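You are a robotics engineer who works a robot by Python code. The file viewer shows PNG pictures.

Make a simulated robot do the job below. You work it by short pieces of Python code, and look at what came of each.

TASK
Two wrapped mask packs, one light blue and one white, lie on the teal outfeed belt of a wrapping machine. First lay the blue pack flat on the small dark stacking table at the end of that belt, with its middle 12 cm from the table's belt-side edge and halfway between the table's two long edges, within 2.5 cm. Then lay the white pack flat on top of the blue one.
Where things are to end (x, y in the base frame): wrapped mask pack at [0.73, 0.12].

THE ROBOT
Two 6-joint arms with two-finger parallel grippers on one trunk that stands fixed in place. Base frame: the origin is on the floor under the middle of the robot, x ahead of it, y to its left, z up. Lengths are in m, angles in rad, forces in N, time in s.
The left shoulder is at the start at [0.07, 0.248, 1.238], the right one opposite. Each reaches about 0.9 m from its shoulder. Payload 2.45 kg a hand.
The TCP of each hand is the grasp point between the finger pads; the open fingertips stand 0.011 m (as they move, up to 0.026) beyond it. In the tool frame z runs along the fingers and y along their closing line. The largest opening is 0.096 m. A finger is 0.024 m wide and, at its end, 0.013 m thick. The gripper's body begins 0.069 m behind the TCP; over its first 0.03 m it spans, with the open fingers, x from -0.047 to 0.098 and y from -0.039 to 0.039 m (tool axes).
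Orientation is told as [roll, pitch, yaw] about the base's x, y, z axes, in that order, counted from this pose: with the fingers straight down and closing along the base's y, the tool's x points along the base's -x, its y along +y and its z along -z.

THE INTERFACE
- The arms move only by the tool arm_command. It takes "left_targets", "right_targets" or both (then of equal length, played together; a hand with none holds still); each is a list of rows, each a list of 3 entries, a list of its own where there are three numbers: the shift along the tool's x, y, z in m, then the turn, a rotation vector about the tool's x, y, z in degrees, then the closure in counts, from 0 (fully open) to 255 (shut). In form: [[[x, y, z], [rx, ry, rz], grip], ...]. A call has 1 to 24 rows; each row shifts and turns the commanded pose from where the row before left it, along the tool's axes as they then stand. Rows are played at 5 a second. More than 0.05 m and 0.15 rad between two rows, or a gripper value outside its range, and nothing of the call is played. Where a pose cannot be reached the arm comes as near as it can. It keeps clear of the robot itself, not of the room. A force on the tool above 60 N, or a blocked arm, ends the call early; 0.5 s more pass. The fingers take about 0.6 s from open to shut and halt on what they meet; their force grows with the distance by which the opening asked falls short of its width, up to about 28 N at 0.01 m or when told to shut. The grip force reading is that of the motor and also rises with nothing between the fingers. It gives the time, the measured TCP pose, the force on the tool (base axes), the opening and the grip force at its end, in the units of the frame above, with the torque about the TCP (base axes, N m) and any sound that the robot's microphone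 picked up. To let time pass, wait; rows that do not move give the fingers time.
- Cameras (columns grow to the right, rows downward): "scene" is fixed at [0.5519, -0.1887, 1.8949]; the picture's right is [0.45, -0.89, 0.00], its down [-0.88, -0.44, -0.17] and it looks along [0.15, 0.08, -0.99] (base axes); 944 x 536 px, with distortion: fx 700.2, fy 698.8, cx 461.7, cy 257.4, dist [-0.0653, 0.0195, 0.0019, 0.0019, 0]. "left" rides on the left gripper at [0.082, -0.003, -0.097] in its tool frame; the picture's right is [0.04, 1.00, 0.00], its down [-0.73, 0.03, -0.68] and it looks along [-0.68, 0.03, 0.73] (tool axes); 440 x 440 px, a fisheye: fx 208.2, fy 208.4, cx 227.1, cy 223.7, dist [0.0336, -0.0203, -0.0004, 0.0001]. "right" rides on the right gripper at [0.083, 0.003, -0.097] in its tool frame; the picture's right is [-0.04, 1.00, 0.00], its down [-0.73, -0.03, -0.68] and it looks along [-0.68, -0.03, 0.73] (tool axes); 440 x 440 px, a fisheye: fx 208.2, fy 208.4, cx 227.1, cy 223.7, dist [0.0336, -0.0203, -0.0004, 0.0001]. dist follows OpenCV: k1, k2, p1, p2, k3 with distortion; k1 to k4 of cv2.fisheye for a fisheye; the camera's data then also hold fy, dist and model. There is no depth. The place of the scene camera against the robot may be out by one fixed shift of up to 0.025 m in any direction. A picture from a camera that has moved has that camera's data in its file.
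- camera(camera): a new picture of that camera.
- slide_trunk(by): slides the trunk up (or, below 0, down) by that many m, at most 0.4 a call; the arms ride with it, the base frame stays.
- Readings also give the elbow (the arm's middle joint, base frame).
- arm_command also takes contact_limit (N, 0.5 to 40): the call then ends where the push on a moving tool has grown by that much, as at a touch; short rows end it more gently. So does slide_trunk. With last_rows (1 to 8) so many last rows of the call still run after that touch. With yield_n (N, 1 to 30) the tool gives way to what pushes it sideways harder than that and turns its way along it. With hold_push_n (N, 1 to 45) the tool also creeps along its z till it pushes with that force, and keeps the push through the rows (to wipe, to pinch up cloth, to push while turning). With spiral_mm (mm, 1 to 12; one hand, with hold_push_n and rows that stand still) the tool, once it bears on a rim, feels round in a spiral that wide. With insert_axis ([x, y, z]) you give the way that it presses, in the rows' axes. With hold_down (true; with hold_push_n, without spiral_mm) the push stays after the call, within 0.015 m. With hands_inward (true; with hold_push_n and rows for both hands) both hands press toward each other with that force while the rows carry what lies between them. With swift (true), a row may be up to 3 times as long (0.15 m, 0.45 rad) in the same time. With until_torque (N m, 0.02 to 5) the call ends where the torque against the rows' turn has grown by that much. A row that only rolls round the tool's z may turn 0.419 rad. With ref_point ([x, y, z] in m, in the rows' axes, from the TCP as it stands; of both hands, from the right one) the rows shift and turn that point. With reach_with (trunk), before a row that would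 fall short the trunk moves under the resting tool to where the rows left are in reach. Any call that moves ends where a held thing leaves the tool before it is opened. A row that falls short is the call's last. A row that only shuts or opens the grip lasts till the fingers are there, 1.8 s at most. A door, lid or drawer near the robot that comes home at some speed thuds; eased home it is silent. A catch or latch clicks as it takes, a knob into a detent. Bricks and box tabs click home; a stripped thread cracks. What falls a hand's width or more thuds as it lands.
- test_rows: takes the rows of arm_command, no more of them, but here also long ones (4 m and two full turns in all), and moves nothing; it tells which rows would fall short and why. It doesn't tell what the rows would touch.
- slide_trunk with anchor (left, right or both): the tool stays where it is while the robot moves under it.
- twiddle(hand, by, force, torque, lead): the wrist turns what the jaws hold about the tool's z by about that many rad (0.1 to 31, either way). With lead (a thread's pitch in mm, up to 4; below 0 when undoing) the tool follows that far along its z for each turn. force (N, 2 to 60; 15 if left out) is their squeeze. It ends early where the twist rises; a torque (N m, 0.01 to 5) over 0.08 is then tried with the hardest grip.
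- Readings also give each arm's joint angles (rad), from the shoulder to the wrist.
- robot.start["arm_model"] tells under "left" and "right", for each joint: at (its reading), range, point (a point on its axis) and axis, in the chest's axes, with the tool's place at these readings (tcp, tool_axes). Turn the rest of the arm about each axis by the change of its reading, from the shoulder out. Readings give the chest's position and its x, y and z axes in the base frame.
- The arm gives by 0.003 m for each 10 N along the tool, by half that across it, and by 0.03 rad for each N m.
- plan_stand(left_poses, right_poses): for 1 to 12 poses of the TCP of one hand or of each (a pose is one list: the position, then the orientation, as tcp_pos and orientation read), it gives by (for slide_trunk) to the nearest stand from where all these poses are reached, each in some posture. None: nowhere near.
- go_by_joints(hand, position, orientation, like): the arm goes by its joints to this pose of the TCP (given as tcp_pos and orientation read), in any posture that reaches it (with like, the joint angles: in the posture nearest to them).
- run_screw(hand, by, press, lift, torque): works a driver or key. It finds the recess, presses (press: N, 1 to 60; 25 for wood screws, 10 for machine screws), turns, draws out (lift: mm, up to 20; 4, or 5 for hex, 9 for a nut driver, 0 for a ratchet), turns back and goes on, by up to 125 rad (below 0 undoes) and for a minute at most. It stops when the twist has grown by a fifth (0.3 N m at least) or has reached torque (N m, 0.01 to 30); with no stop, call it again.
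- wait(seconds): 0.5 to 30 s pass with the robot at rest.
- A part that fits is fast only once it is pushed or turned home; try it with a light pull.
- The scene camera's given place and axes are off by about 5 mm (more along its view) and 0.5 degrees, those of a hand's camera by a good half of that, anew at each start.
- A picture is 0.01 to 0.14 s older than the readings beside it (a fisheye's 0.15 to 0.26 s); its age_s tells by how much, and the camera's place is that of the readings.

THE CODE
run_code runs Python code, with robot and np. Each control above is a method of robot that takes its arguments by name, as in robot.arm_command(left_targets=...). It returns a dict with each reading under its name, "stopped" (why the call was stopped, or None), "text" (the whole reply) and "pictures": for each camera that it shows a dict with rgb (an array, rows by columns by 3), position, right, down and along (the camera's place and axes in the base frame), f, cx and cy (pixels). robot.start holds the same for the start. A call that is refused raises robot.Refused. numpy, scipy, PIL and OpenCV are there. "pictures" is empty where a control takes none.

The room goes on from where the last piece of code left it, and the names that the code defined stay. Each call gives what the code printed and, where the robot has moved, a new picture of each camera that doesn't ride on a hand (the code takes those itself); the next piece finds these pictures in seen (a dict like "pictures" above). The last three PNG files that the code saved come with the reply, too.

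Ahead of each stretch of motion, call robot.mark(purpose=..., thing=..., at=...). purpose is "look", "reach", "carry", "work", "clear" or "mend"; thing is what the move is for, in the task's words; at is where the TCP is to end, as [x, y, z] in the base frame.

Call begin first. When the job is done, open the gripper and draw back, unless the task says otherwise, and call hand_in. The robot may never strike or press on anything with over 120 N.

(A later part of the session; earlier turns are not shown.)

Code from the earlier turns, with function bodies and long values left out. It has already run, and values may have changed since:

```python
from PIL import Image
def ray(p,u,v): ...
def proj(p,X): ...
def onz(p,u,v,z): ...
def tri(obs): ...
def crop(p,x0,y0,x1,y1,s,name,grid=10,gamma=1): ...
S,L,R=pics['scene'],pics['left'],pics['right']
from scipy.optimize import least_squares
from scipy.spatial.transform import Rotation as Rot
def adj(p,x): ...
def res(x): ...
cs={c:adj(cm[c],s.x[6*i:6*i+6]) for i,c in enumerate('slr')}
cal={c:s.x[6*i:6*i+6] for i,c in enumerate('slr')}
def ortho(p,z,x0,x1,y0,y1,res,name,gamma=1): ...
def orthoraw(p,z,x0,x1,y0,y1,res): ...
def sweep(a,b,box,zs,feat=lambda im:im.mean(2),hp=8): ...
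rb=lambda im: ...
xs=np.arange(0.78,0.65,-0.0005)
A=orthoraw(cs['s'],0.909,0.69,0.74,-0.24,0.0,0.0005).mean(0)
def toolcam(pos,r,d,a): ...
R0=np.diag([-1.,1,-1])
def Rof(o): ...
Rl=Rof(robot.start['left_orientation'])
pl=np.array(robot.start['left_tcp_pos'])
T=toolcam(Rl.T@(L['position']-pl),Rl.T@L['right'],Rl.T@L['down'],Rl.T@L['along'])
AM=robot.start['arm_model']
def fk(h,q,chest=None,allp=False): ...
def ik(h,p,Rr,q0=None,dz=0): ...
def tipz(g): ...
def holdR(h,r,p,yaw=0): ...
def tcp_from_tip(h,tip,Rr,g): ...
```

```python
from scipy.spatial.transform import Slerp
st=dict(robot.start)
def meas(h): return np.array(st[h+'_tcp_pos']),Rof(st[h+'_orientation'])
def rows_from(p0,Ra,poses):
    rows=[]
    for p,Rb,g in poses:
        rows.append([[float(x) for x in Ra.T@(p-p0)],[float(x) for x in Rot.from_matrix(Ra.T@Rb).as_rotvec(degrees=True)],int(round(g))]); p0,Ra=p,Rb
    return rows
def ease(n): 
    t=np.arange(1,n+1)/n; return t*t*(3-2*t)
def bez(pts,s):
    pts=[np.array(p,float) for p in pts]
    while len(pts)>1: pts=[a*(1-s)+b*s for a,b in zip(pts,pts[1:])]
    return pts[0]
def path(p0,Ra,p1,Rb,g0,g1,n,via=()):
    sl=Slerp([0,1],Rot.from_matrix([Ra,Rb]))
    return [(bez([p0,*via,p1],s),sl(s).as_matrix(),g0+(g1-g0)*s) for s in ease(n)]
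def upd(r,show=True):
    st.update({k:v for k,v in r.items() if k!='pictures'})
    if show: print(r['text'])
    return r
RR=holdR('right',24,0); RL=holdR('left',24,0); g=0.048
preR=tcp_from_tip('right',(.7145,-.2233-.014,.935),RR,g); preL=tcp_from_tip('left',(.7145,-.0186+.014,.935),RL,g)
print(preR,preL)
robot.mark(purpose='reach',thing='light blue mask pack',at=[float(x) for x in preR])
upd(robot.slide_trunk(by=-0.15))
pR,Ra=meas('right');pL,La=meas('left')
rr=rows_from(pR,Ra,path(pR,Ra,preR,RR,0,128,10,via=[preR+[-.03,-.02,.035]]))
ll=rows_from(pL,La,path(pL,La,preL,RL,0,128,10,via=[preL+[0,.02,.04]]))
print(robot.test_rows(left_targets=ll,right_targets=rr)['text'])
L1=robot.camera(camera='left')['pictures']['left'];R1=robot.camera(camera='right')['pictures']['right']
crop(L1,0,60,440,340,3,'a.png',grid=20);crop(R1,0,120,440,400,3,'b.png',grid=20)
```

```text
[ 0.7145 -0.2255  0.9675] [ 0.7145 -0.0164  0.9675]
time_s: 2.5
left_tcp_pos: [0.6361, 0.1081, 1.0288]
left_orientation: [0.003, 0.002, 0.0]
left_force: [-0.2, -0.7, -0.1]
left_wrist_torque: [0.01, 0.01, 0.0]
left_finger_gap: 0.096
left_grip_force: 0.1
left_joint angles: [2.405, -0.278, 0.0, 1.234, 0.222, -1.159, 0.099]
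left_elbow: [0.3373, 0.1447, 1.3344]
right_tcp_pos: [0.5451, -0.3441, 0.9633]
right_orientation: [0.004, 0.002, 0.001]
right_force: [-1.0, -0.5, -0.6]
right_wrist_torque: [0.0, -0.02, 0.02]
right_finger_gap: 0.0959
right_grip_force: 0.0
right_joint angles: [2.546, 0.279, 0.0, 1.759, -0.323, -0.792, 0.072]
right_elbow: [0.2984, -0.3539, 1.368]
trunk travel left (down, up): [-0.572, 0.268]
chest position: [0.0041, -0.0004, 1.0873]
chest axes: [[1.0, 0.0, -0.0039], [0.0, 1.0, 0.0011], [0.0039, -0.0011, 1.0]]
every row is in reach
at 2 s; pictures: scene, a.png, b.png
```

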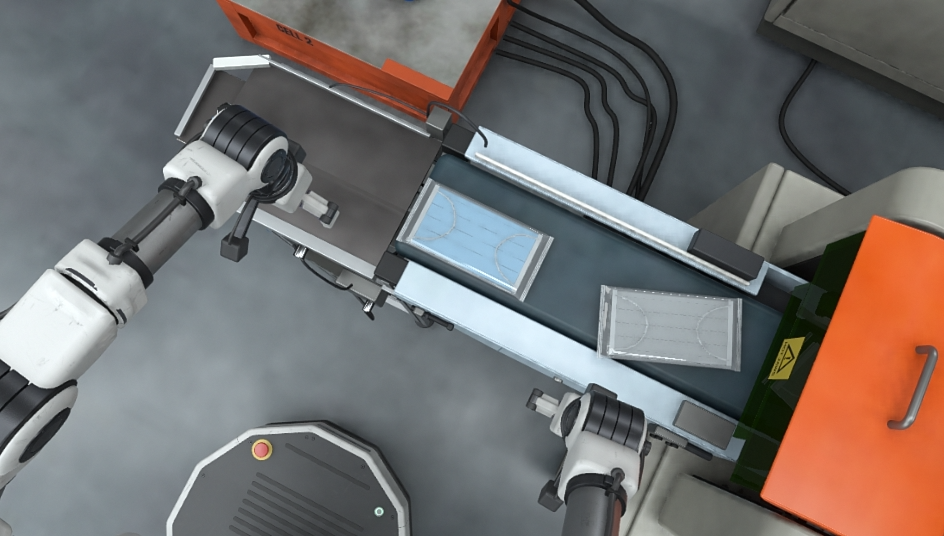

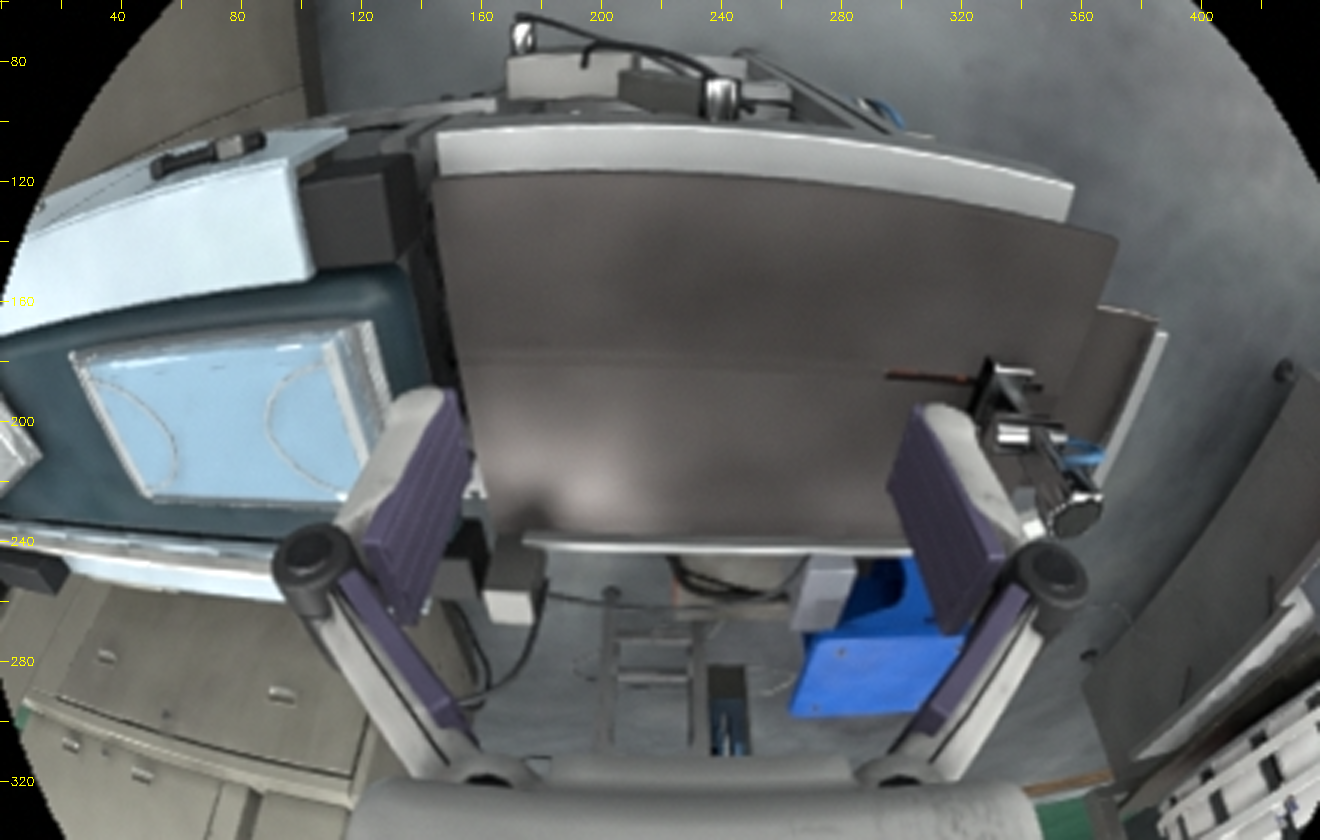

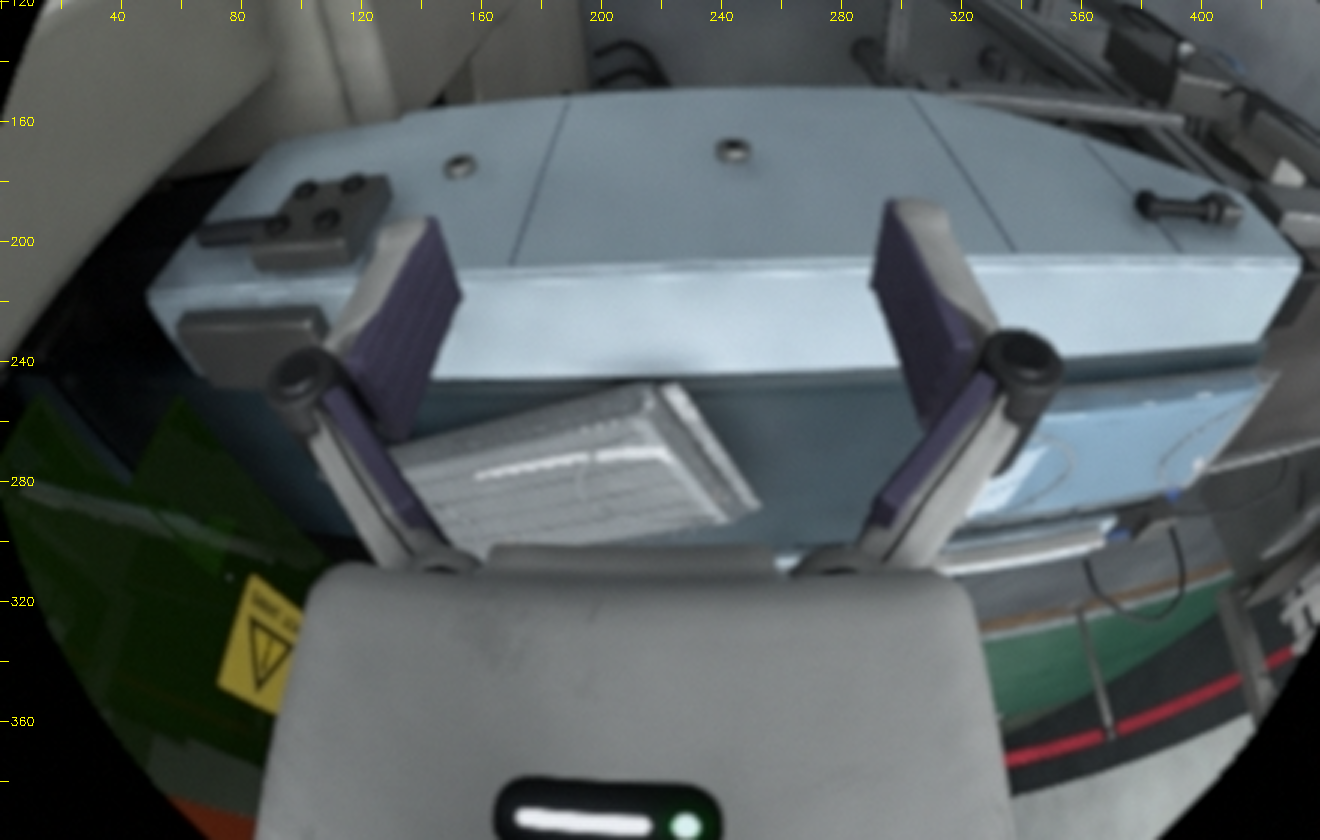

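```python
l1=adj(L1,cal['l'])
print('corner+',tri([(cs['l'],332.3,112.8),(l1,372,139)]))
print('corner-',tri([(cs['l'],169.6,99.3),(l1,143,120)]))
print('slot',tri([(cs['l'],275.5,146.8),(l1,294.5,184.3)]))
print('lip+',tri([(cs['l'],318.5,109.7),(l1,354.5,133.5)]))
print('lip-',tri([(cs['l'],171.3,99),(l1,146,118)]))
print('pack',tri([(cs['l'],156.8,128.3),(l1,123.5,166.3)]))
upd(robot.arm_command(left_targets=ll,right_targets=rr))
cmd={'left':(preL,RL),'right':(preR,RR)}
def shots(sc=2):
    global Lp,Rp
    Lp=robot.camera(camera='left')['pictures']['left'];Rp=robot.camera(camera='right')['pictures']['right']
    crop(Lp,40,80,400,340,4,'a.png',grid=20);crop(Rp,40,80,400,340,4,'b.png',grid=20)
shots()
```

```text
corner+ (array([0.6177, 0.322 , 0.8632]), [6.297091232149335e-05, 6.297091232157334e-05])
corner- (array([ 0.6175, -0.0005,  0.8655]), [0.0013247548527831185, 0.0013247548527831414])
slot (array([0.708 , 0.2116, 0.8686]), [0.0003798417409929258, 0.0003798417409929085])
lip+ (array([0.6186, 0.294 , 0.8539]), [9.970395929634747e-05, 9.970395929624539e-05])
lip- (array([ 0.6186, -0.0006,  0.8527]), [0.0008047004986748279, 0.0008047004986748871])
pack (array([ 0.6618, -0.0165,  0.9117]), [0.0006378736022489967, 0.0006378736022488921])
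time_s: 5.9
left_tcp_pos: [0.7119, -0.0163, 0.9679]
left_orientation: [-0.423, -0.001, 0.002]
left_force: [-0.3, 0.2, -0.2]
left_wrist_torque: [0.02, 0.0, 0.0]
left_finger_gap: 0.0465
left_grip_force: 0.0
left_joint angles: [2.028, -0.286, 0.0, 0.728, 0.572, -1.215, 0.08]
left_elbow: [0.4072, 0.142, 1.2182]
right_tcp_pos: [0.7129, -0.2255, 0.9689]
right_orientation: [0.42, 0.001, 0.001]
right_force: [-0.7, 0.2, 0.4]
right_wrist_torque: [-0.04, 0.0, 0.02]
right_finger_gap: 0.0493
right_grip_force: 0.1
right_joint angles: [2.098, 0.101, 0.0, 0.909, 0.386, -1.246, -0.225]
right_elbow: [0.409, -0.2856, 1.2497]
left joints allow a turn about the tool's z of: [2.967, -2.793]
right joints allow a turn about the tool's z of: [3.142, -2.793]
trunk travel left (down, up): [-0.572, 0.268]
chest position: [0.0059, -0.001, 1.0861]
chest axes: [[1.0, 0.0, -0.0048], [0.0, 1.0, 0.0009], [0.0048, -0.0009, 1.0]]
at 6 s; pictures: scene, a.png, b.png
```

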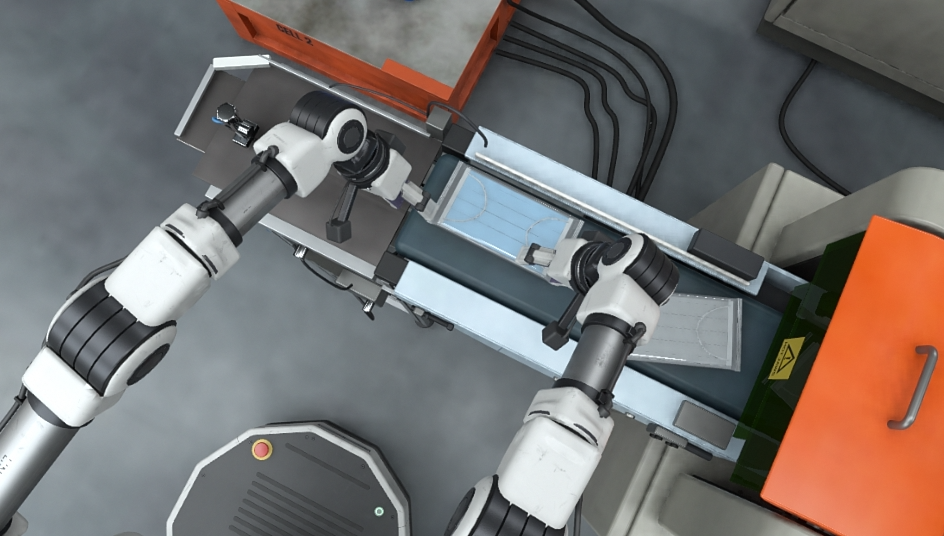

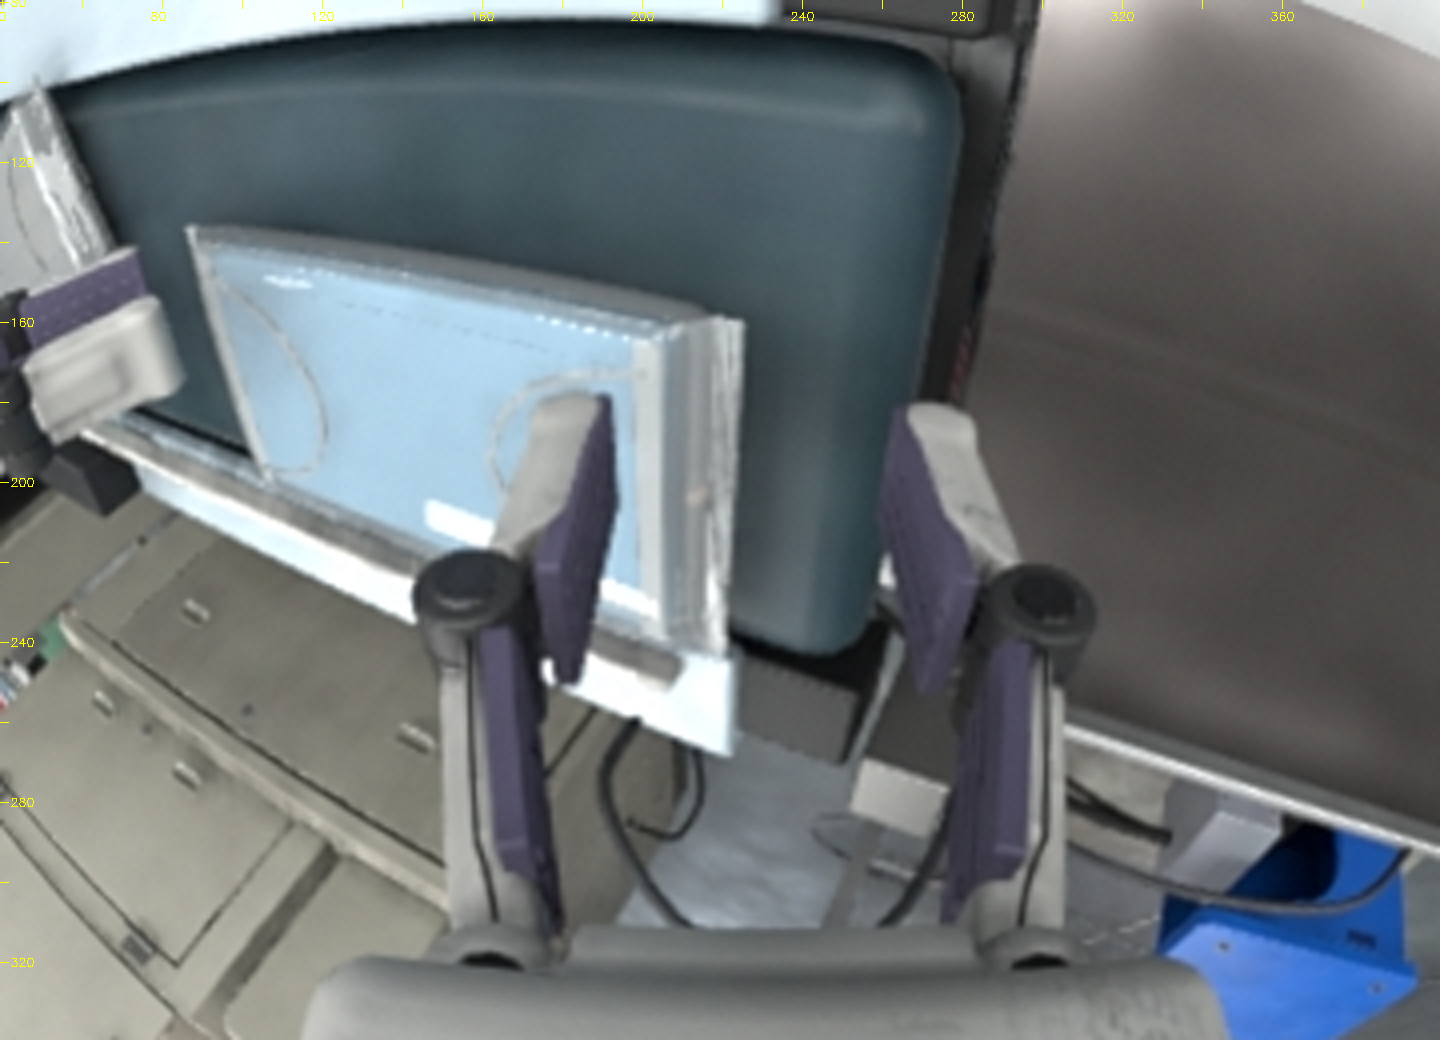

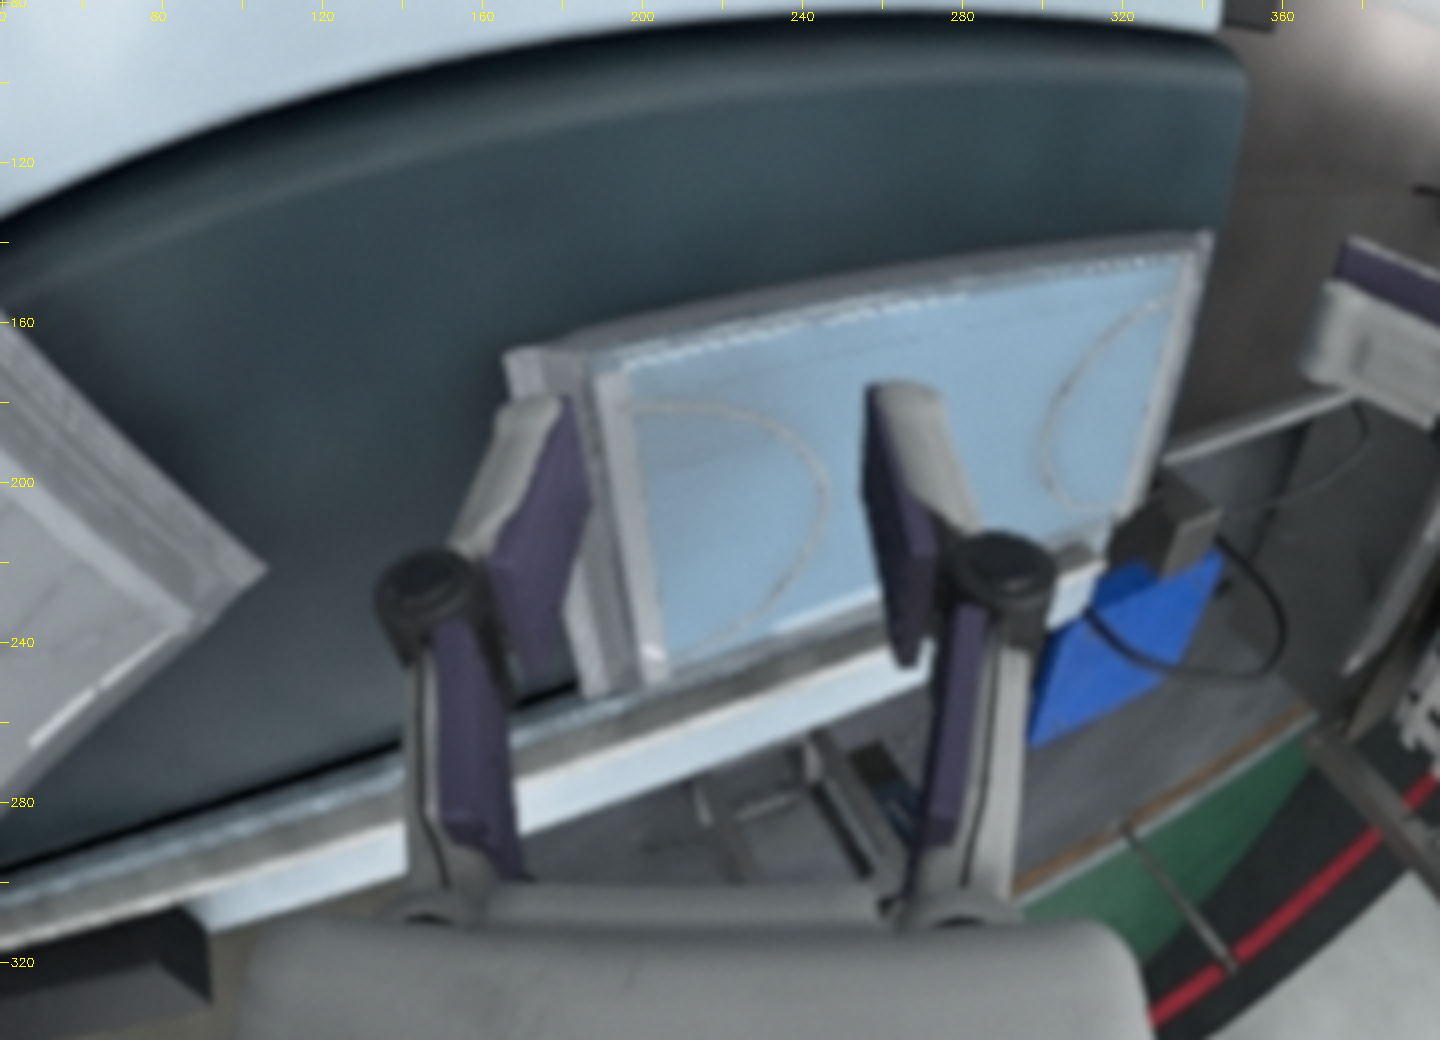

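```python
def scene():
    return adj(robot.camera(camera='scene')['pictures']['scene'],cal['s'])
s2=scene(); l2=adj(Lp,cal['l']); r2=adj(Rp,cal['r'])
print(np.abs(s2['rgb'].astype(float)-seen['scene']['rgb'])[150:300,400:600].mean())
ims=[ortho(c,0.909,0.62,0.86,-0.40,0.04,0.0004,'tmp.jpg') for c in (s2,l2,r2)]
Image.fromarray(np.vstack(ims)).save('a.png')
crop(s2,400,140,600,300,6,'b.png')
print(tri([(l2,225.5,160),(r2,342.7,137.5)]),tri([(l2,86,135.5),(r2,165,167.5)]))
print(tri([(Lp,225.5,160),(Rp,342.7,137.5)]),tri([(Lp,86,135.5),(Rp,165,167.5)]))
```

```text
0.8149333333333333
(array([ 0.7056, -0.0436,  0.9075]), [0.0015466373760341541, 0.0015466373760341043]) (array([ 0.701 , -0.2499,  0.91  ]), [0.0018151668390546166, 0.0018151668390546318])
(array([ 0.7046, -0.0435,  0.9083]), [0.002974448314854963, 0.0029744483148548165]) (array([ 0.7003, -0.2496,  0.911 ]), [0.00294486503578807, 0.0029448650357880458])
at 6 s; pictures: a.png, b.png
```

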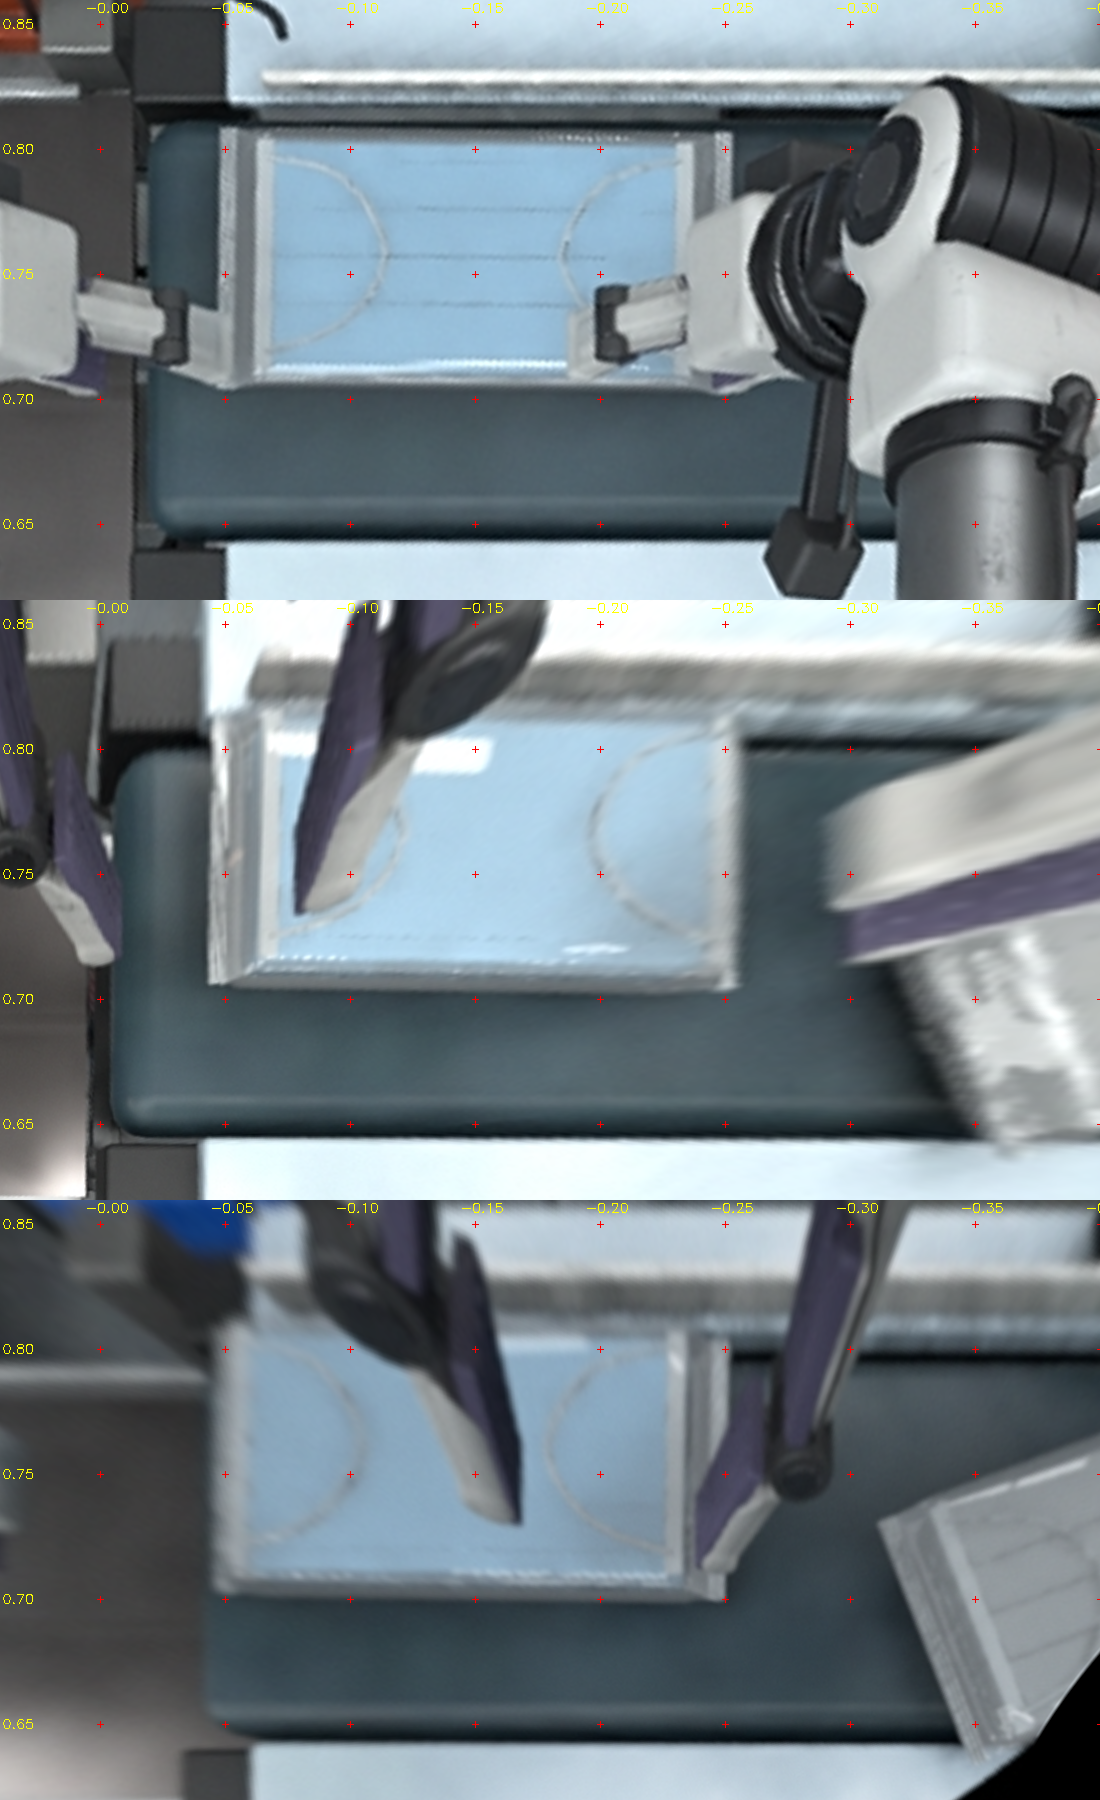

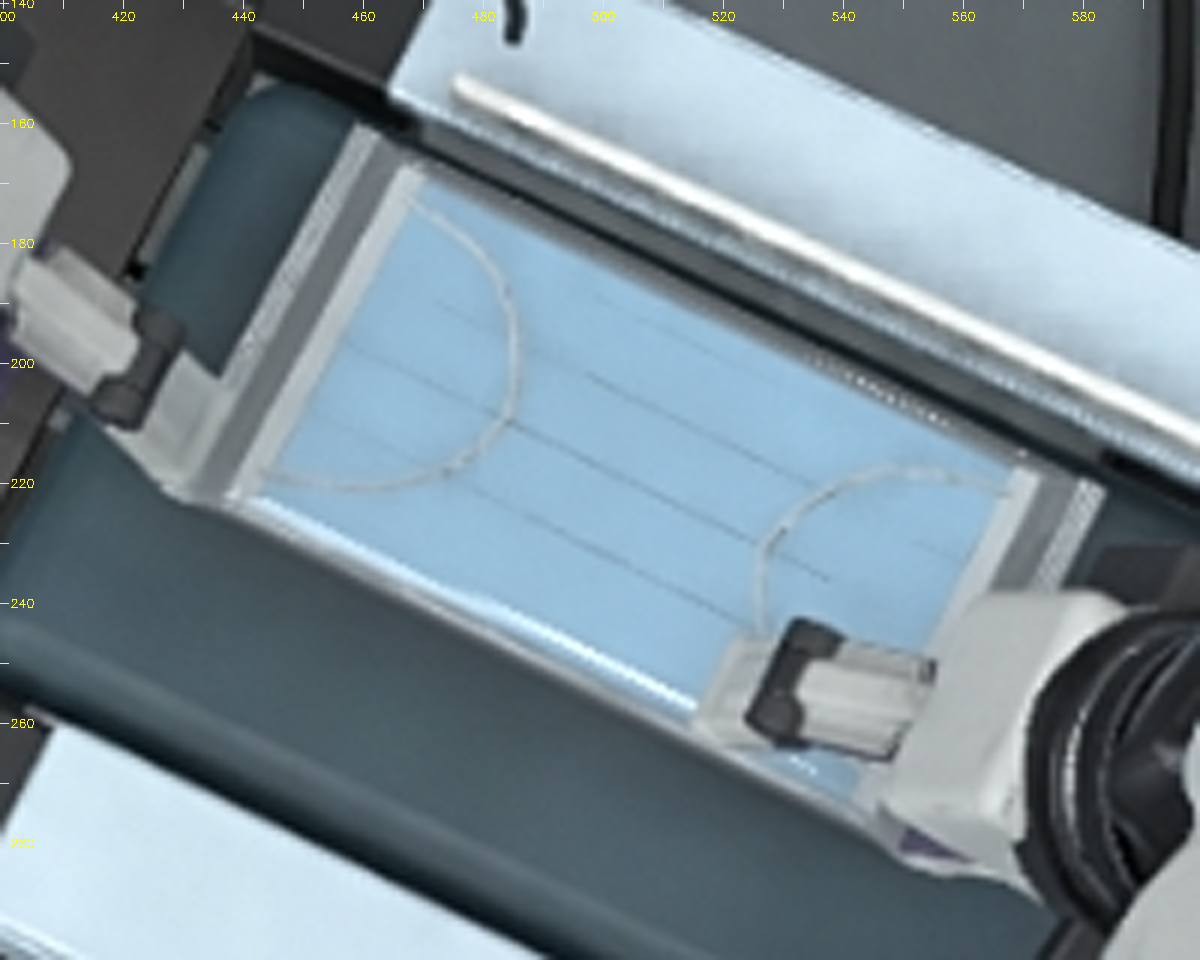

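```python
for r,p,x in [(24,0,.725),(24,6,.745),(24,8,.745),(24,10,.757),(24,12,.757),(28,6,.745),(28,8,.75),(28,10,.757),(32,6,.75),(32,8,.757)]:
    Rr=holdR('left',r,p); q,e=ik('left',tcp_from_tip('left',(x,-.048,.902),Rr,.0465),Rr,dz=-.15); print(r,p,x,q,round(e,4))
for h in('left','right'): print(fk(h,st[h+'_joint angles'],st['chest position'])[0],st[h+'_tcp_pos'])
# finger tips as seen
for h,c,pts in (('left',l2,[(266,180.5),(259.5,206),(191.5,178.3),(194,206)]),('right',r2,[(182.5,178.5),(187,204),(256,175.5),(255.3,202)])):
    p,Rr=meas(h); gap=st[h+'_finger_gap']
    T=dict(c,position=Rr.T@(c['position']-p),right=Rr.T@c['right'],down=Rr.T@c['down'],along=Rr.T@c['along'])
    for (u,v),x in zip(pts,[.012,-.012,.012,-.012]):
        o,d=ray(T,u,v); print(h,o+d*(x-o[0])/d[0],tipz(gap))
crop(Lp,150,140,300,250,8,'a.png');crop(Rp,140,140,290,260,8,'b.png')
```

```text
24 0 0.725 [ 1.7118 -0.3281  0.      0.1815  0.448  -1.3894  0.2779] 0.0022
24 6 0.745 [ 1.7555 -0.3322  0.      0.2749  0.4391 -1.2488  0.2627] 0.0
24 8 0.745 [ 1.8593 -0.3428  0.      0.4922  0.4894 -1.1096  0.2053] 0.0
24 10 0.757 [ 1.8161 -0.3387  0.      0.4068  0.4549 -1.1141  0.2343] 0.0
24 12 0.757 [ 1.8845 -0.3488  0.      0.5516  0.4929 -1.0092  0.1947] 0.0
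28 6 0.745 [ 1.8252 -0.3152  0.      0.4413  0.5532 -1.1569  0.1703] 0.0
28 8 0.75 [ 1.8512 -0.3191  0.      0.4978  0.564  -1.0955  0.1541] 0.0
28 10 0.757 [ 1.8565 -0.3209  0.      0.5124  0.5627 -1.0526  0.152 ] 0.0
32 6 0.75 [ 1.8111 -0.292   0.      0.4366  0.6239 -1.1501  0.1242] 0.0
32 8 0.757 [ 1.819  -0.2937  0.      0.4557  0.6249 -1.1057  0.1193] 0.0
[ 0.708  -0.0141  0.9715] [0.7119, -0.0163, 0.9679]
[ 0.7092 -0.224   0.9711] [0.7129, -0.2255, 0.9689]
left [0.012  0.0266 0.0222] 0.02503125884385675
left [-0.012   0.0259  0.025 ] 0.02503125884385675
left [ 0.012  -0.0229  0.0216] 0.02503125884385675
left [-0.012  -0.0227  0.0225] 0.02503125884385675
right [ 0.012  -0.0298  0.0281] 0.024694762780311366
right [-0.012  -0.0308  0.0299] 0.024694762780311366
right [0.012  0.0211 0.0281] 0.024694762780311366
right [-0.012   0.0218  0.0295] 0.024694762780311366
at 6 s; pictures: a.png, b.png
```

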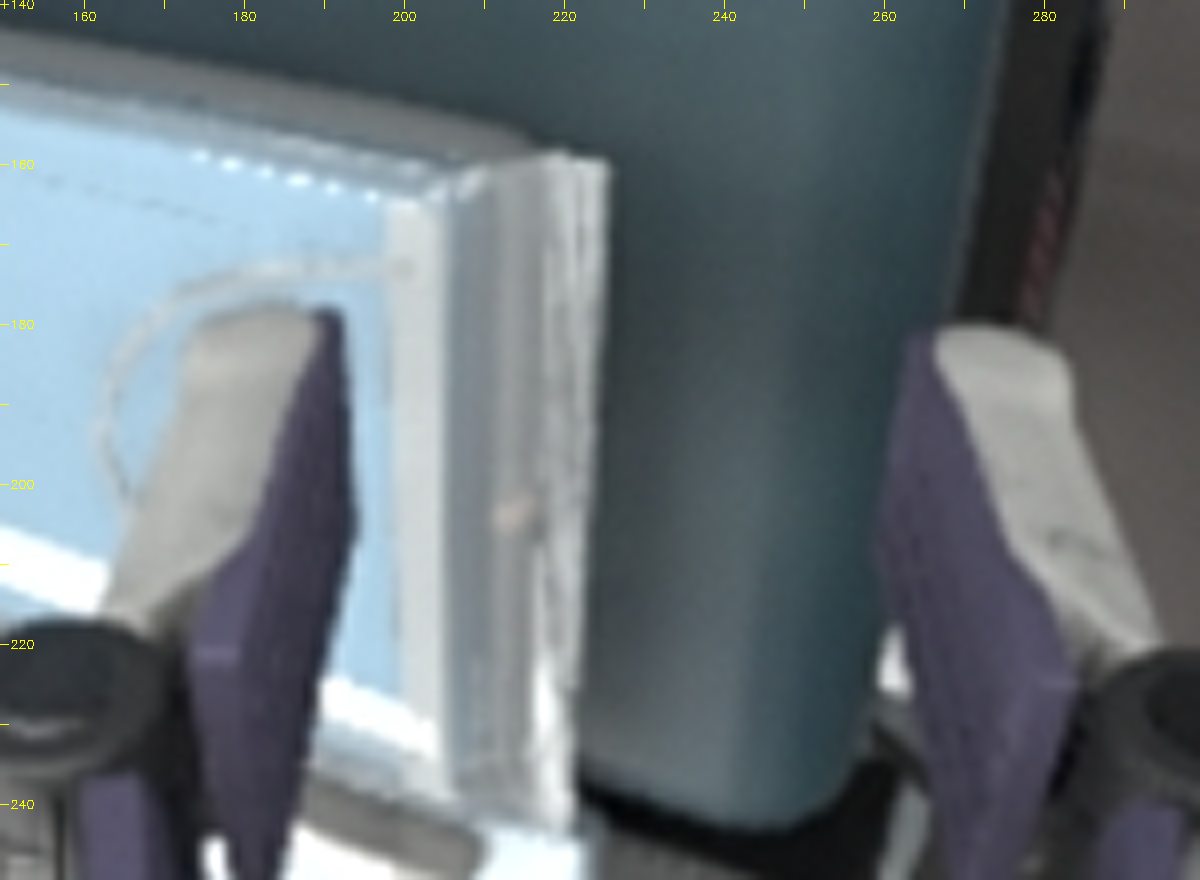

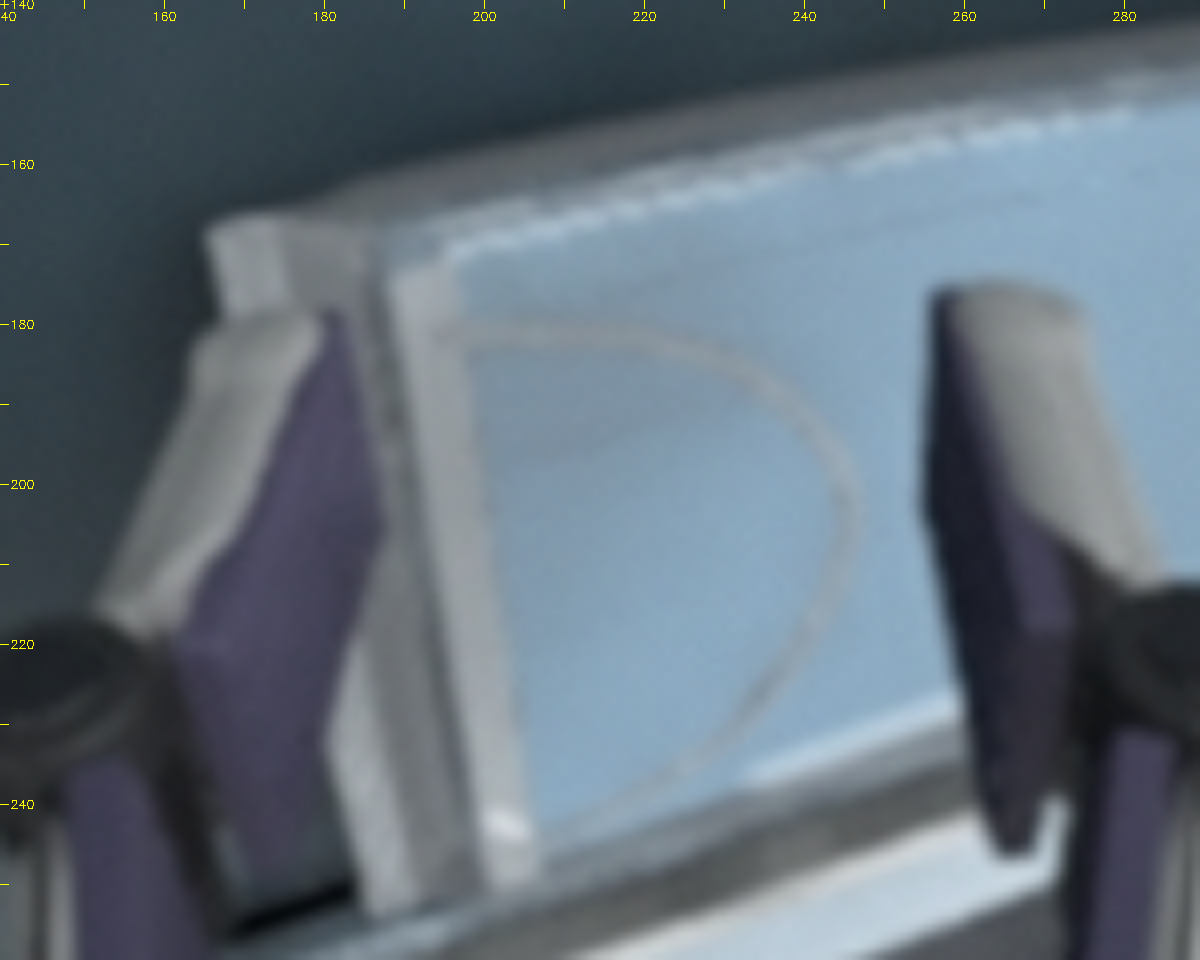

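```python
grip={'left':128,'right':128}
def move(tg,n,test=True,lin=False,extra=0,**kw):
    # tg: hand -> (pos,R,grip,via)
    a={}
    for h,t in tg.items():
        p1,R1_=np.array(t[0]),t[1]; g1=t[2] if len(t)>2 and t[2] is not None else grip[h]; via=t[3] if len(t)>3 else ()
        p0,Ra=cmd[h]
        if lin:
            sl=Slerp([0,1],Rot.from_matrix([Ra,R1_])); ps=[(bez([p0,*via,p1],s),sl(s).as_matrix(),grip[h]+(g1-grip[h])*s) for s in np.arange(1,n+1)/n]
        else: ps=path(p0,Ra,p1,R1_,grip[h],g1,n,via)
        a[h+'_targets']=rows_from(p0,Ra,ps+[ps[-1]]*extra)
    if test:
        t=robot.test_rows(**a)['text']
        if 'every row is in reach' not in t: print('NOT RUN',t); return None
    r=robot.arm_command(**a,**kw); upd(r,False)
    for h,t in tg.items():
        cmd[h]=(np.array(t[0]),t[1]) if not r['stopped'] else (meas(h)[0],t[1])
        if len(t)>2 and t[2] is not None: grip[h]=t[2]
    rep(r); return r
def tip(h):
    p,Rr=meas(h); g=st[h+'_finger_gap']; return p+Rr@np.array([0,(-1 if h=='right' else 1)*g/2,tipz(g)])
def rep(r):
    print('\n'.join(l for l in r['text'].split('\n') if not any(k in l for k in('elbow','joints allow','chest axes','trunk travel'))))
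    print('stopped:',r['stopped'],'tips',tip('left'),tip('right'))
RL=holdR('left',24,6,-1); RR=holdR('right',24,0,-1)
tL=tcp_from_tip('left',(.750,-.035,.910),RL,.0465); tR=tcp_from_tip('right',(.754,-.260,.909),RR,.0493)
robot.mark(purpose='reach',thing='light blue mask pack',at=[float(x) for x in tR])
move({'left':(tL,RL,None,[tL+[0,0,.025]]),'right':(tR,RR,None,[tR+[-.01,-.004,.028],tR+[0,-.002,.02]])},7)
shots()
```

```text
time_s: 8.0
left_tcp_pos: [0.7482, -0.0461, 0.9441]
left_orientation: [-0.429, -0.095, 0.026]
left_force: [-0.3, -0.7, -0.3]
left_wrist_torque: [-0.01, -0.02, -0.02]
left_finger_gap: 0.0465
left_grip_force: 0.0
left_joint angles: [1.84, -0.312, 0.0, 0.412, 0.485, -1.21, 0.187]
right_tcp_pos: [0.7557, -0.2492, 0.9427]
right_orientation: [0.413, -0.003, -0.014]
right_force: [0.3, -0.3, -0.3]
right_wrist_torque: [-0.02, 0.0, 0.0]
right_finger_gap: 0.0493
right_grip_force: 0.0
right_joint angles: [1.838, 0.122, 0.0, 0.428, 0.382, -1.452, -0.159]
chest position: [0.0062, -0.0009, 1.0874]
stopped: None tips [ 0.751  -0.0353  0.9118] [ 0.7556 -0.2619  0.9102]
at 8 s; pictures: scene, a.png, b.png
```

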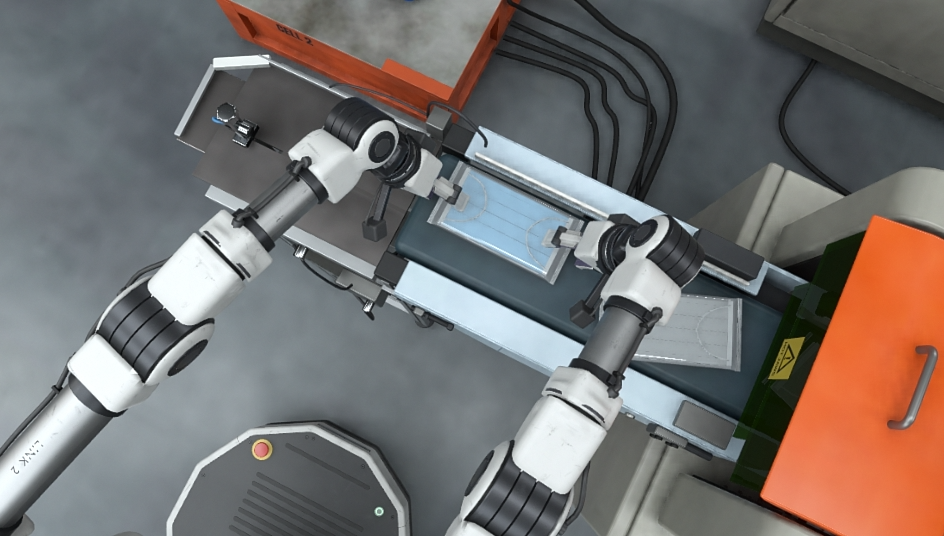

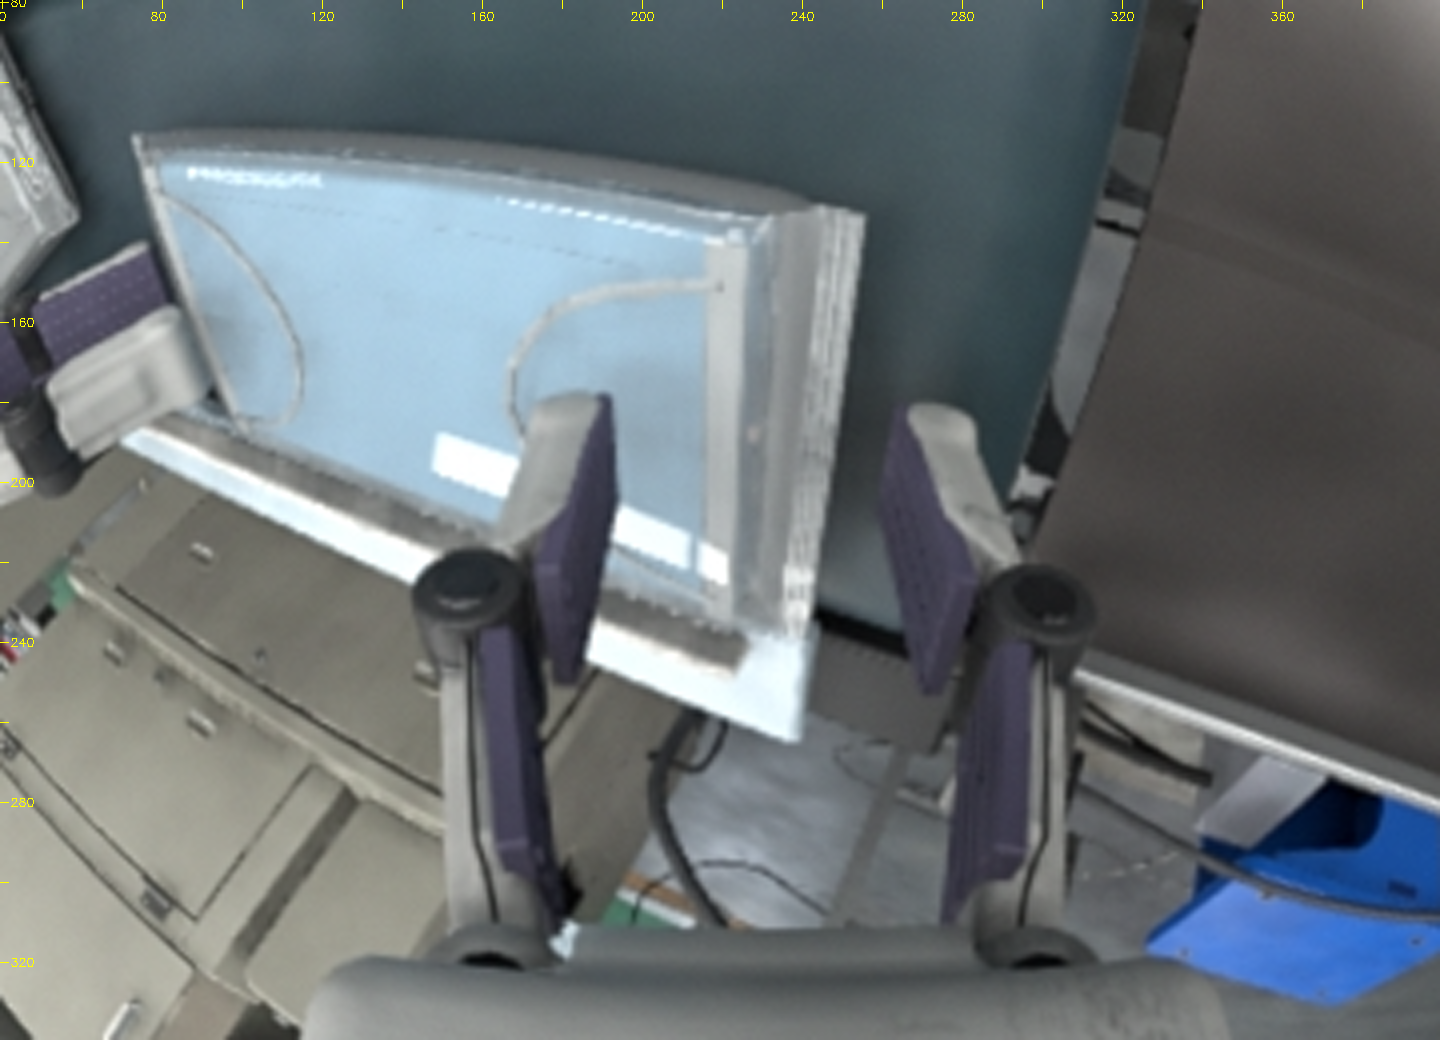

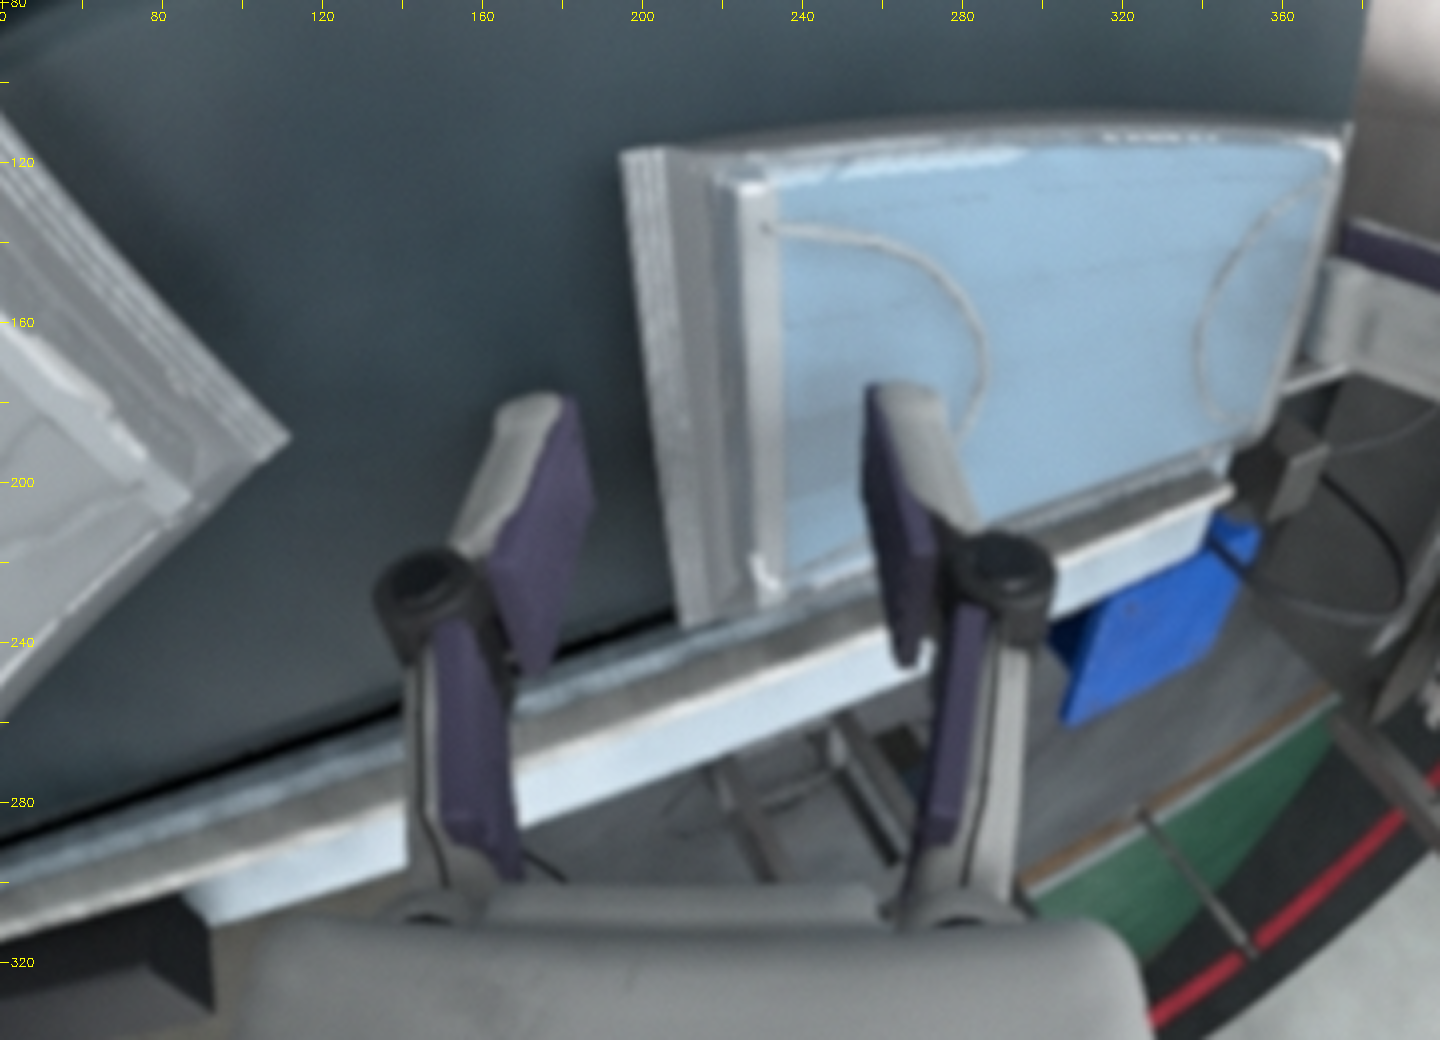

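```python
def rel(h,d,g=None): return (cmd[h][0]+np.array(d),cmd[h][1],g)
old={h:(cmd[h][0].copy(),meas(h)[0]) for h in cmd}
r=move({'left':rel('left',[0,0,-.015]),'right':rel('right',[0,0,-.015])},13,lin=True,contact_limit=2.5)
shots()
```

```text
time_s: 9.9
left_tcp_pos: [0.7477, -0.0453, 0.9361]
left_orientation: [-0.426, -0.095, 0.025]
left_force: [0.2, 0.5, 0.3]
left_wrist_torque: [0.0, 0.0, 0.0]
left_finger_gap: 0.0463
left_grip_force: 0.1
left_joint angles: [1.822, -0.312, 0.0, 0.396, 0.48, -1.208, 0.188]
right_tcp_pos: [0.7545, -0.2488, 0.9363]
right_orientation: [0.413, -0.003, -0.014]
right_force: [0.0, -0.6, 0.9]
right_wrist_torque: [0.0, 0.0, -0.01]
right_finger_gap: 0.0493
right_grip_force: 0.0
right_joint angles: [1.834, 0.122, 0.0, 0.445, 0.382, -1.435, -0.166]
chest position: [0.006, -0.0009, 1.0874]
stopped in row 7 (right hand): the force on the tool changed by as much as was asked; the commanded pose now lies on the row's line, as far along as the tool got
stopped: stopped in row 7 (right hand): the force on the tool changed by as much as was asked; the commanded pose now lies on the row's line, as far along as the tool got tips [ 0.7505 -0.0345  0.9039] [ 0.7544 -0.2615  0.9038]
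at 10 s; pictures: scene, a.png, b.png
```

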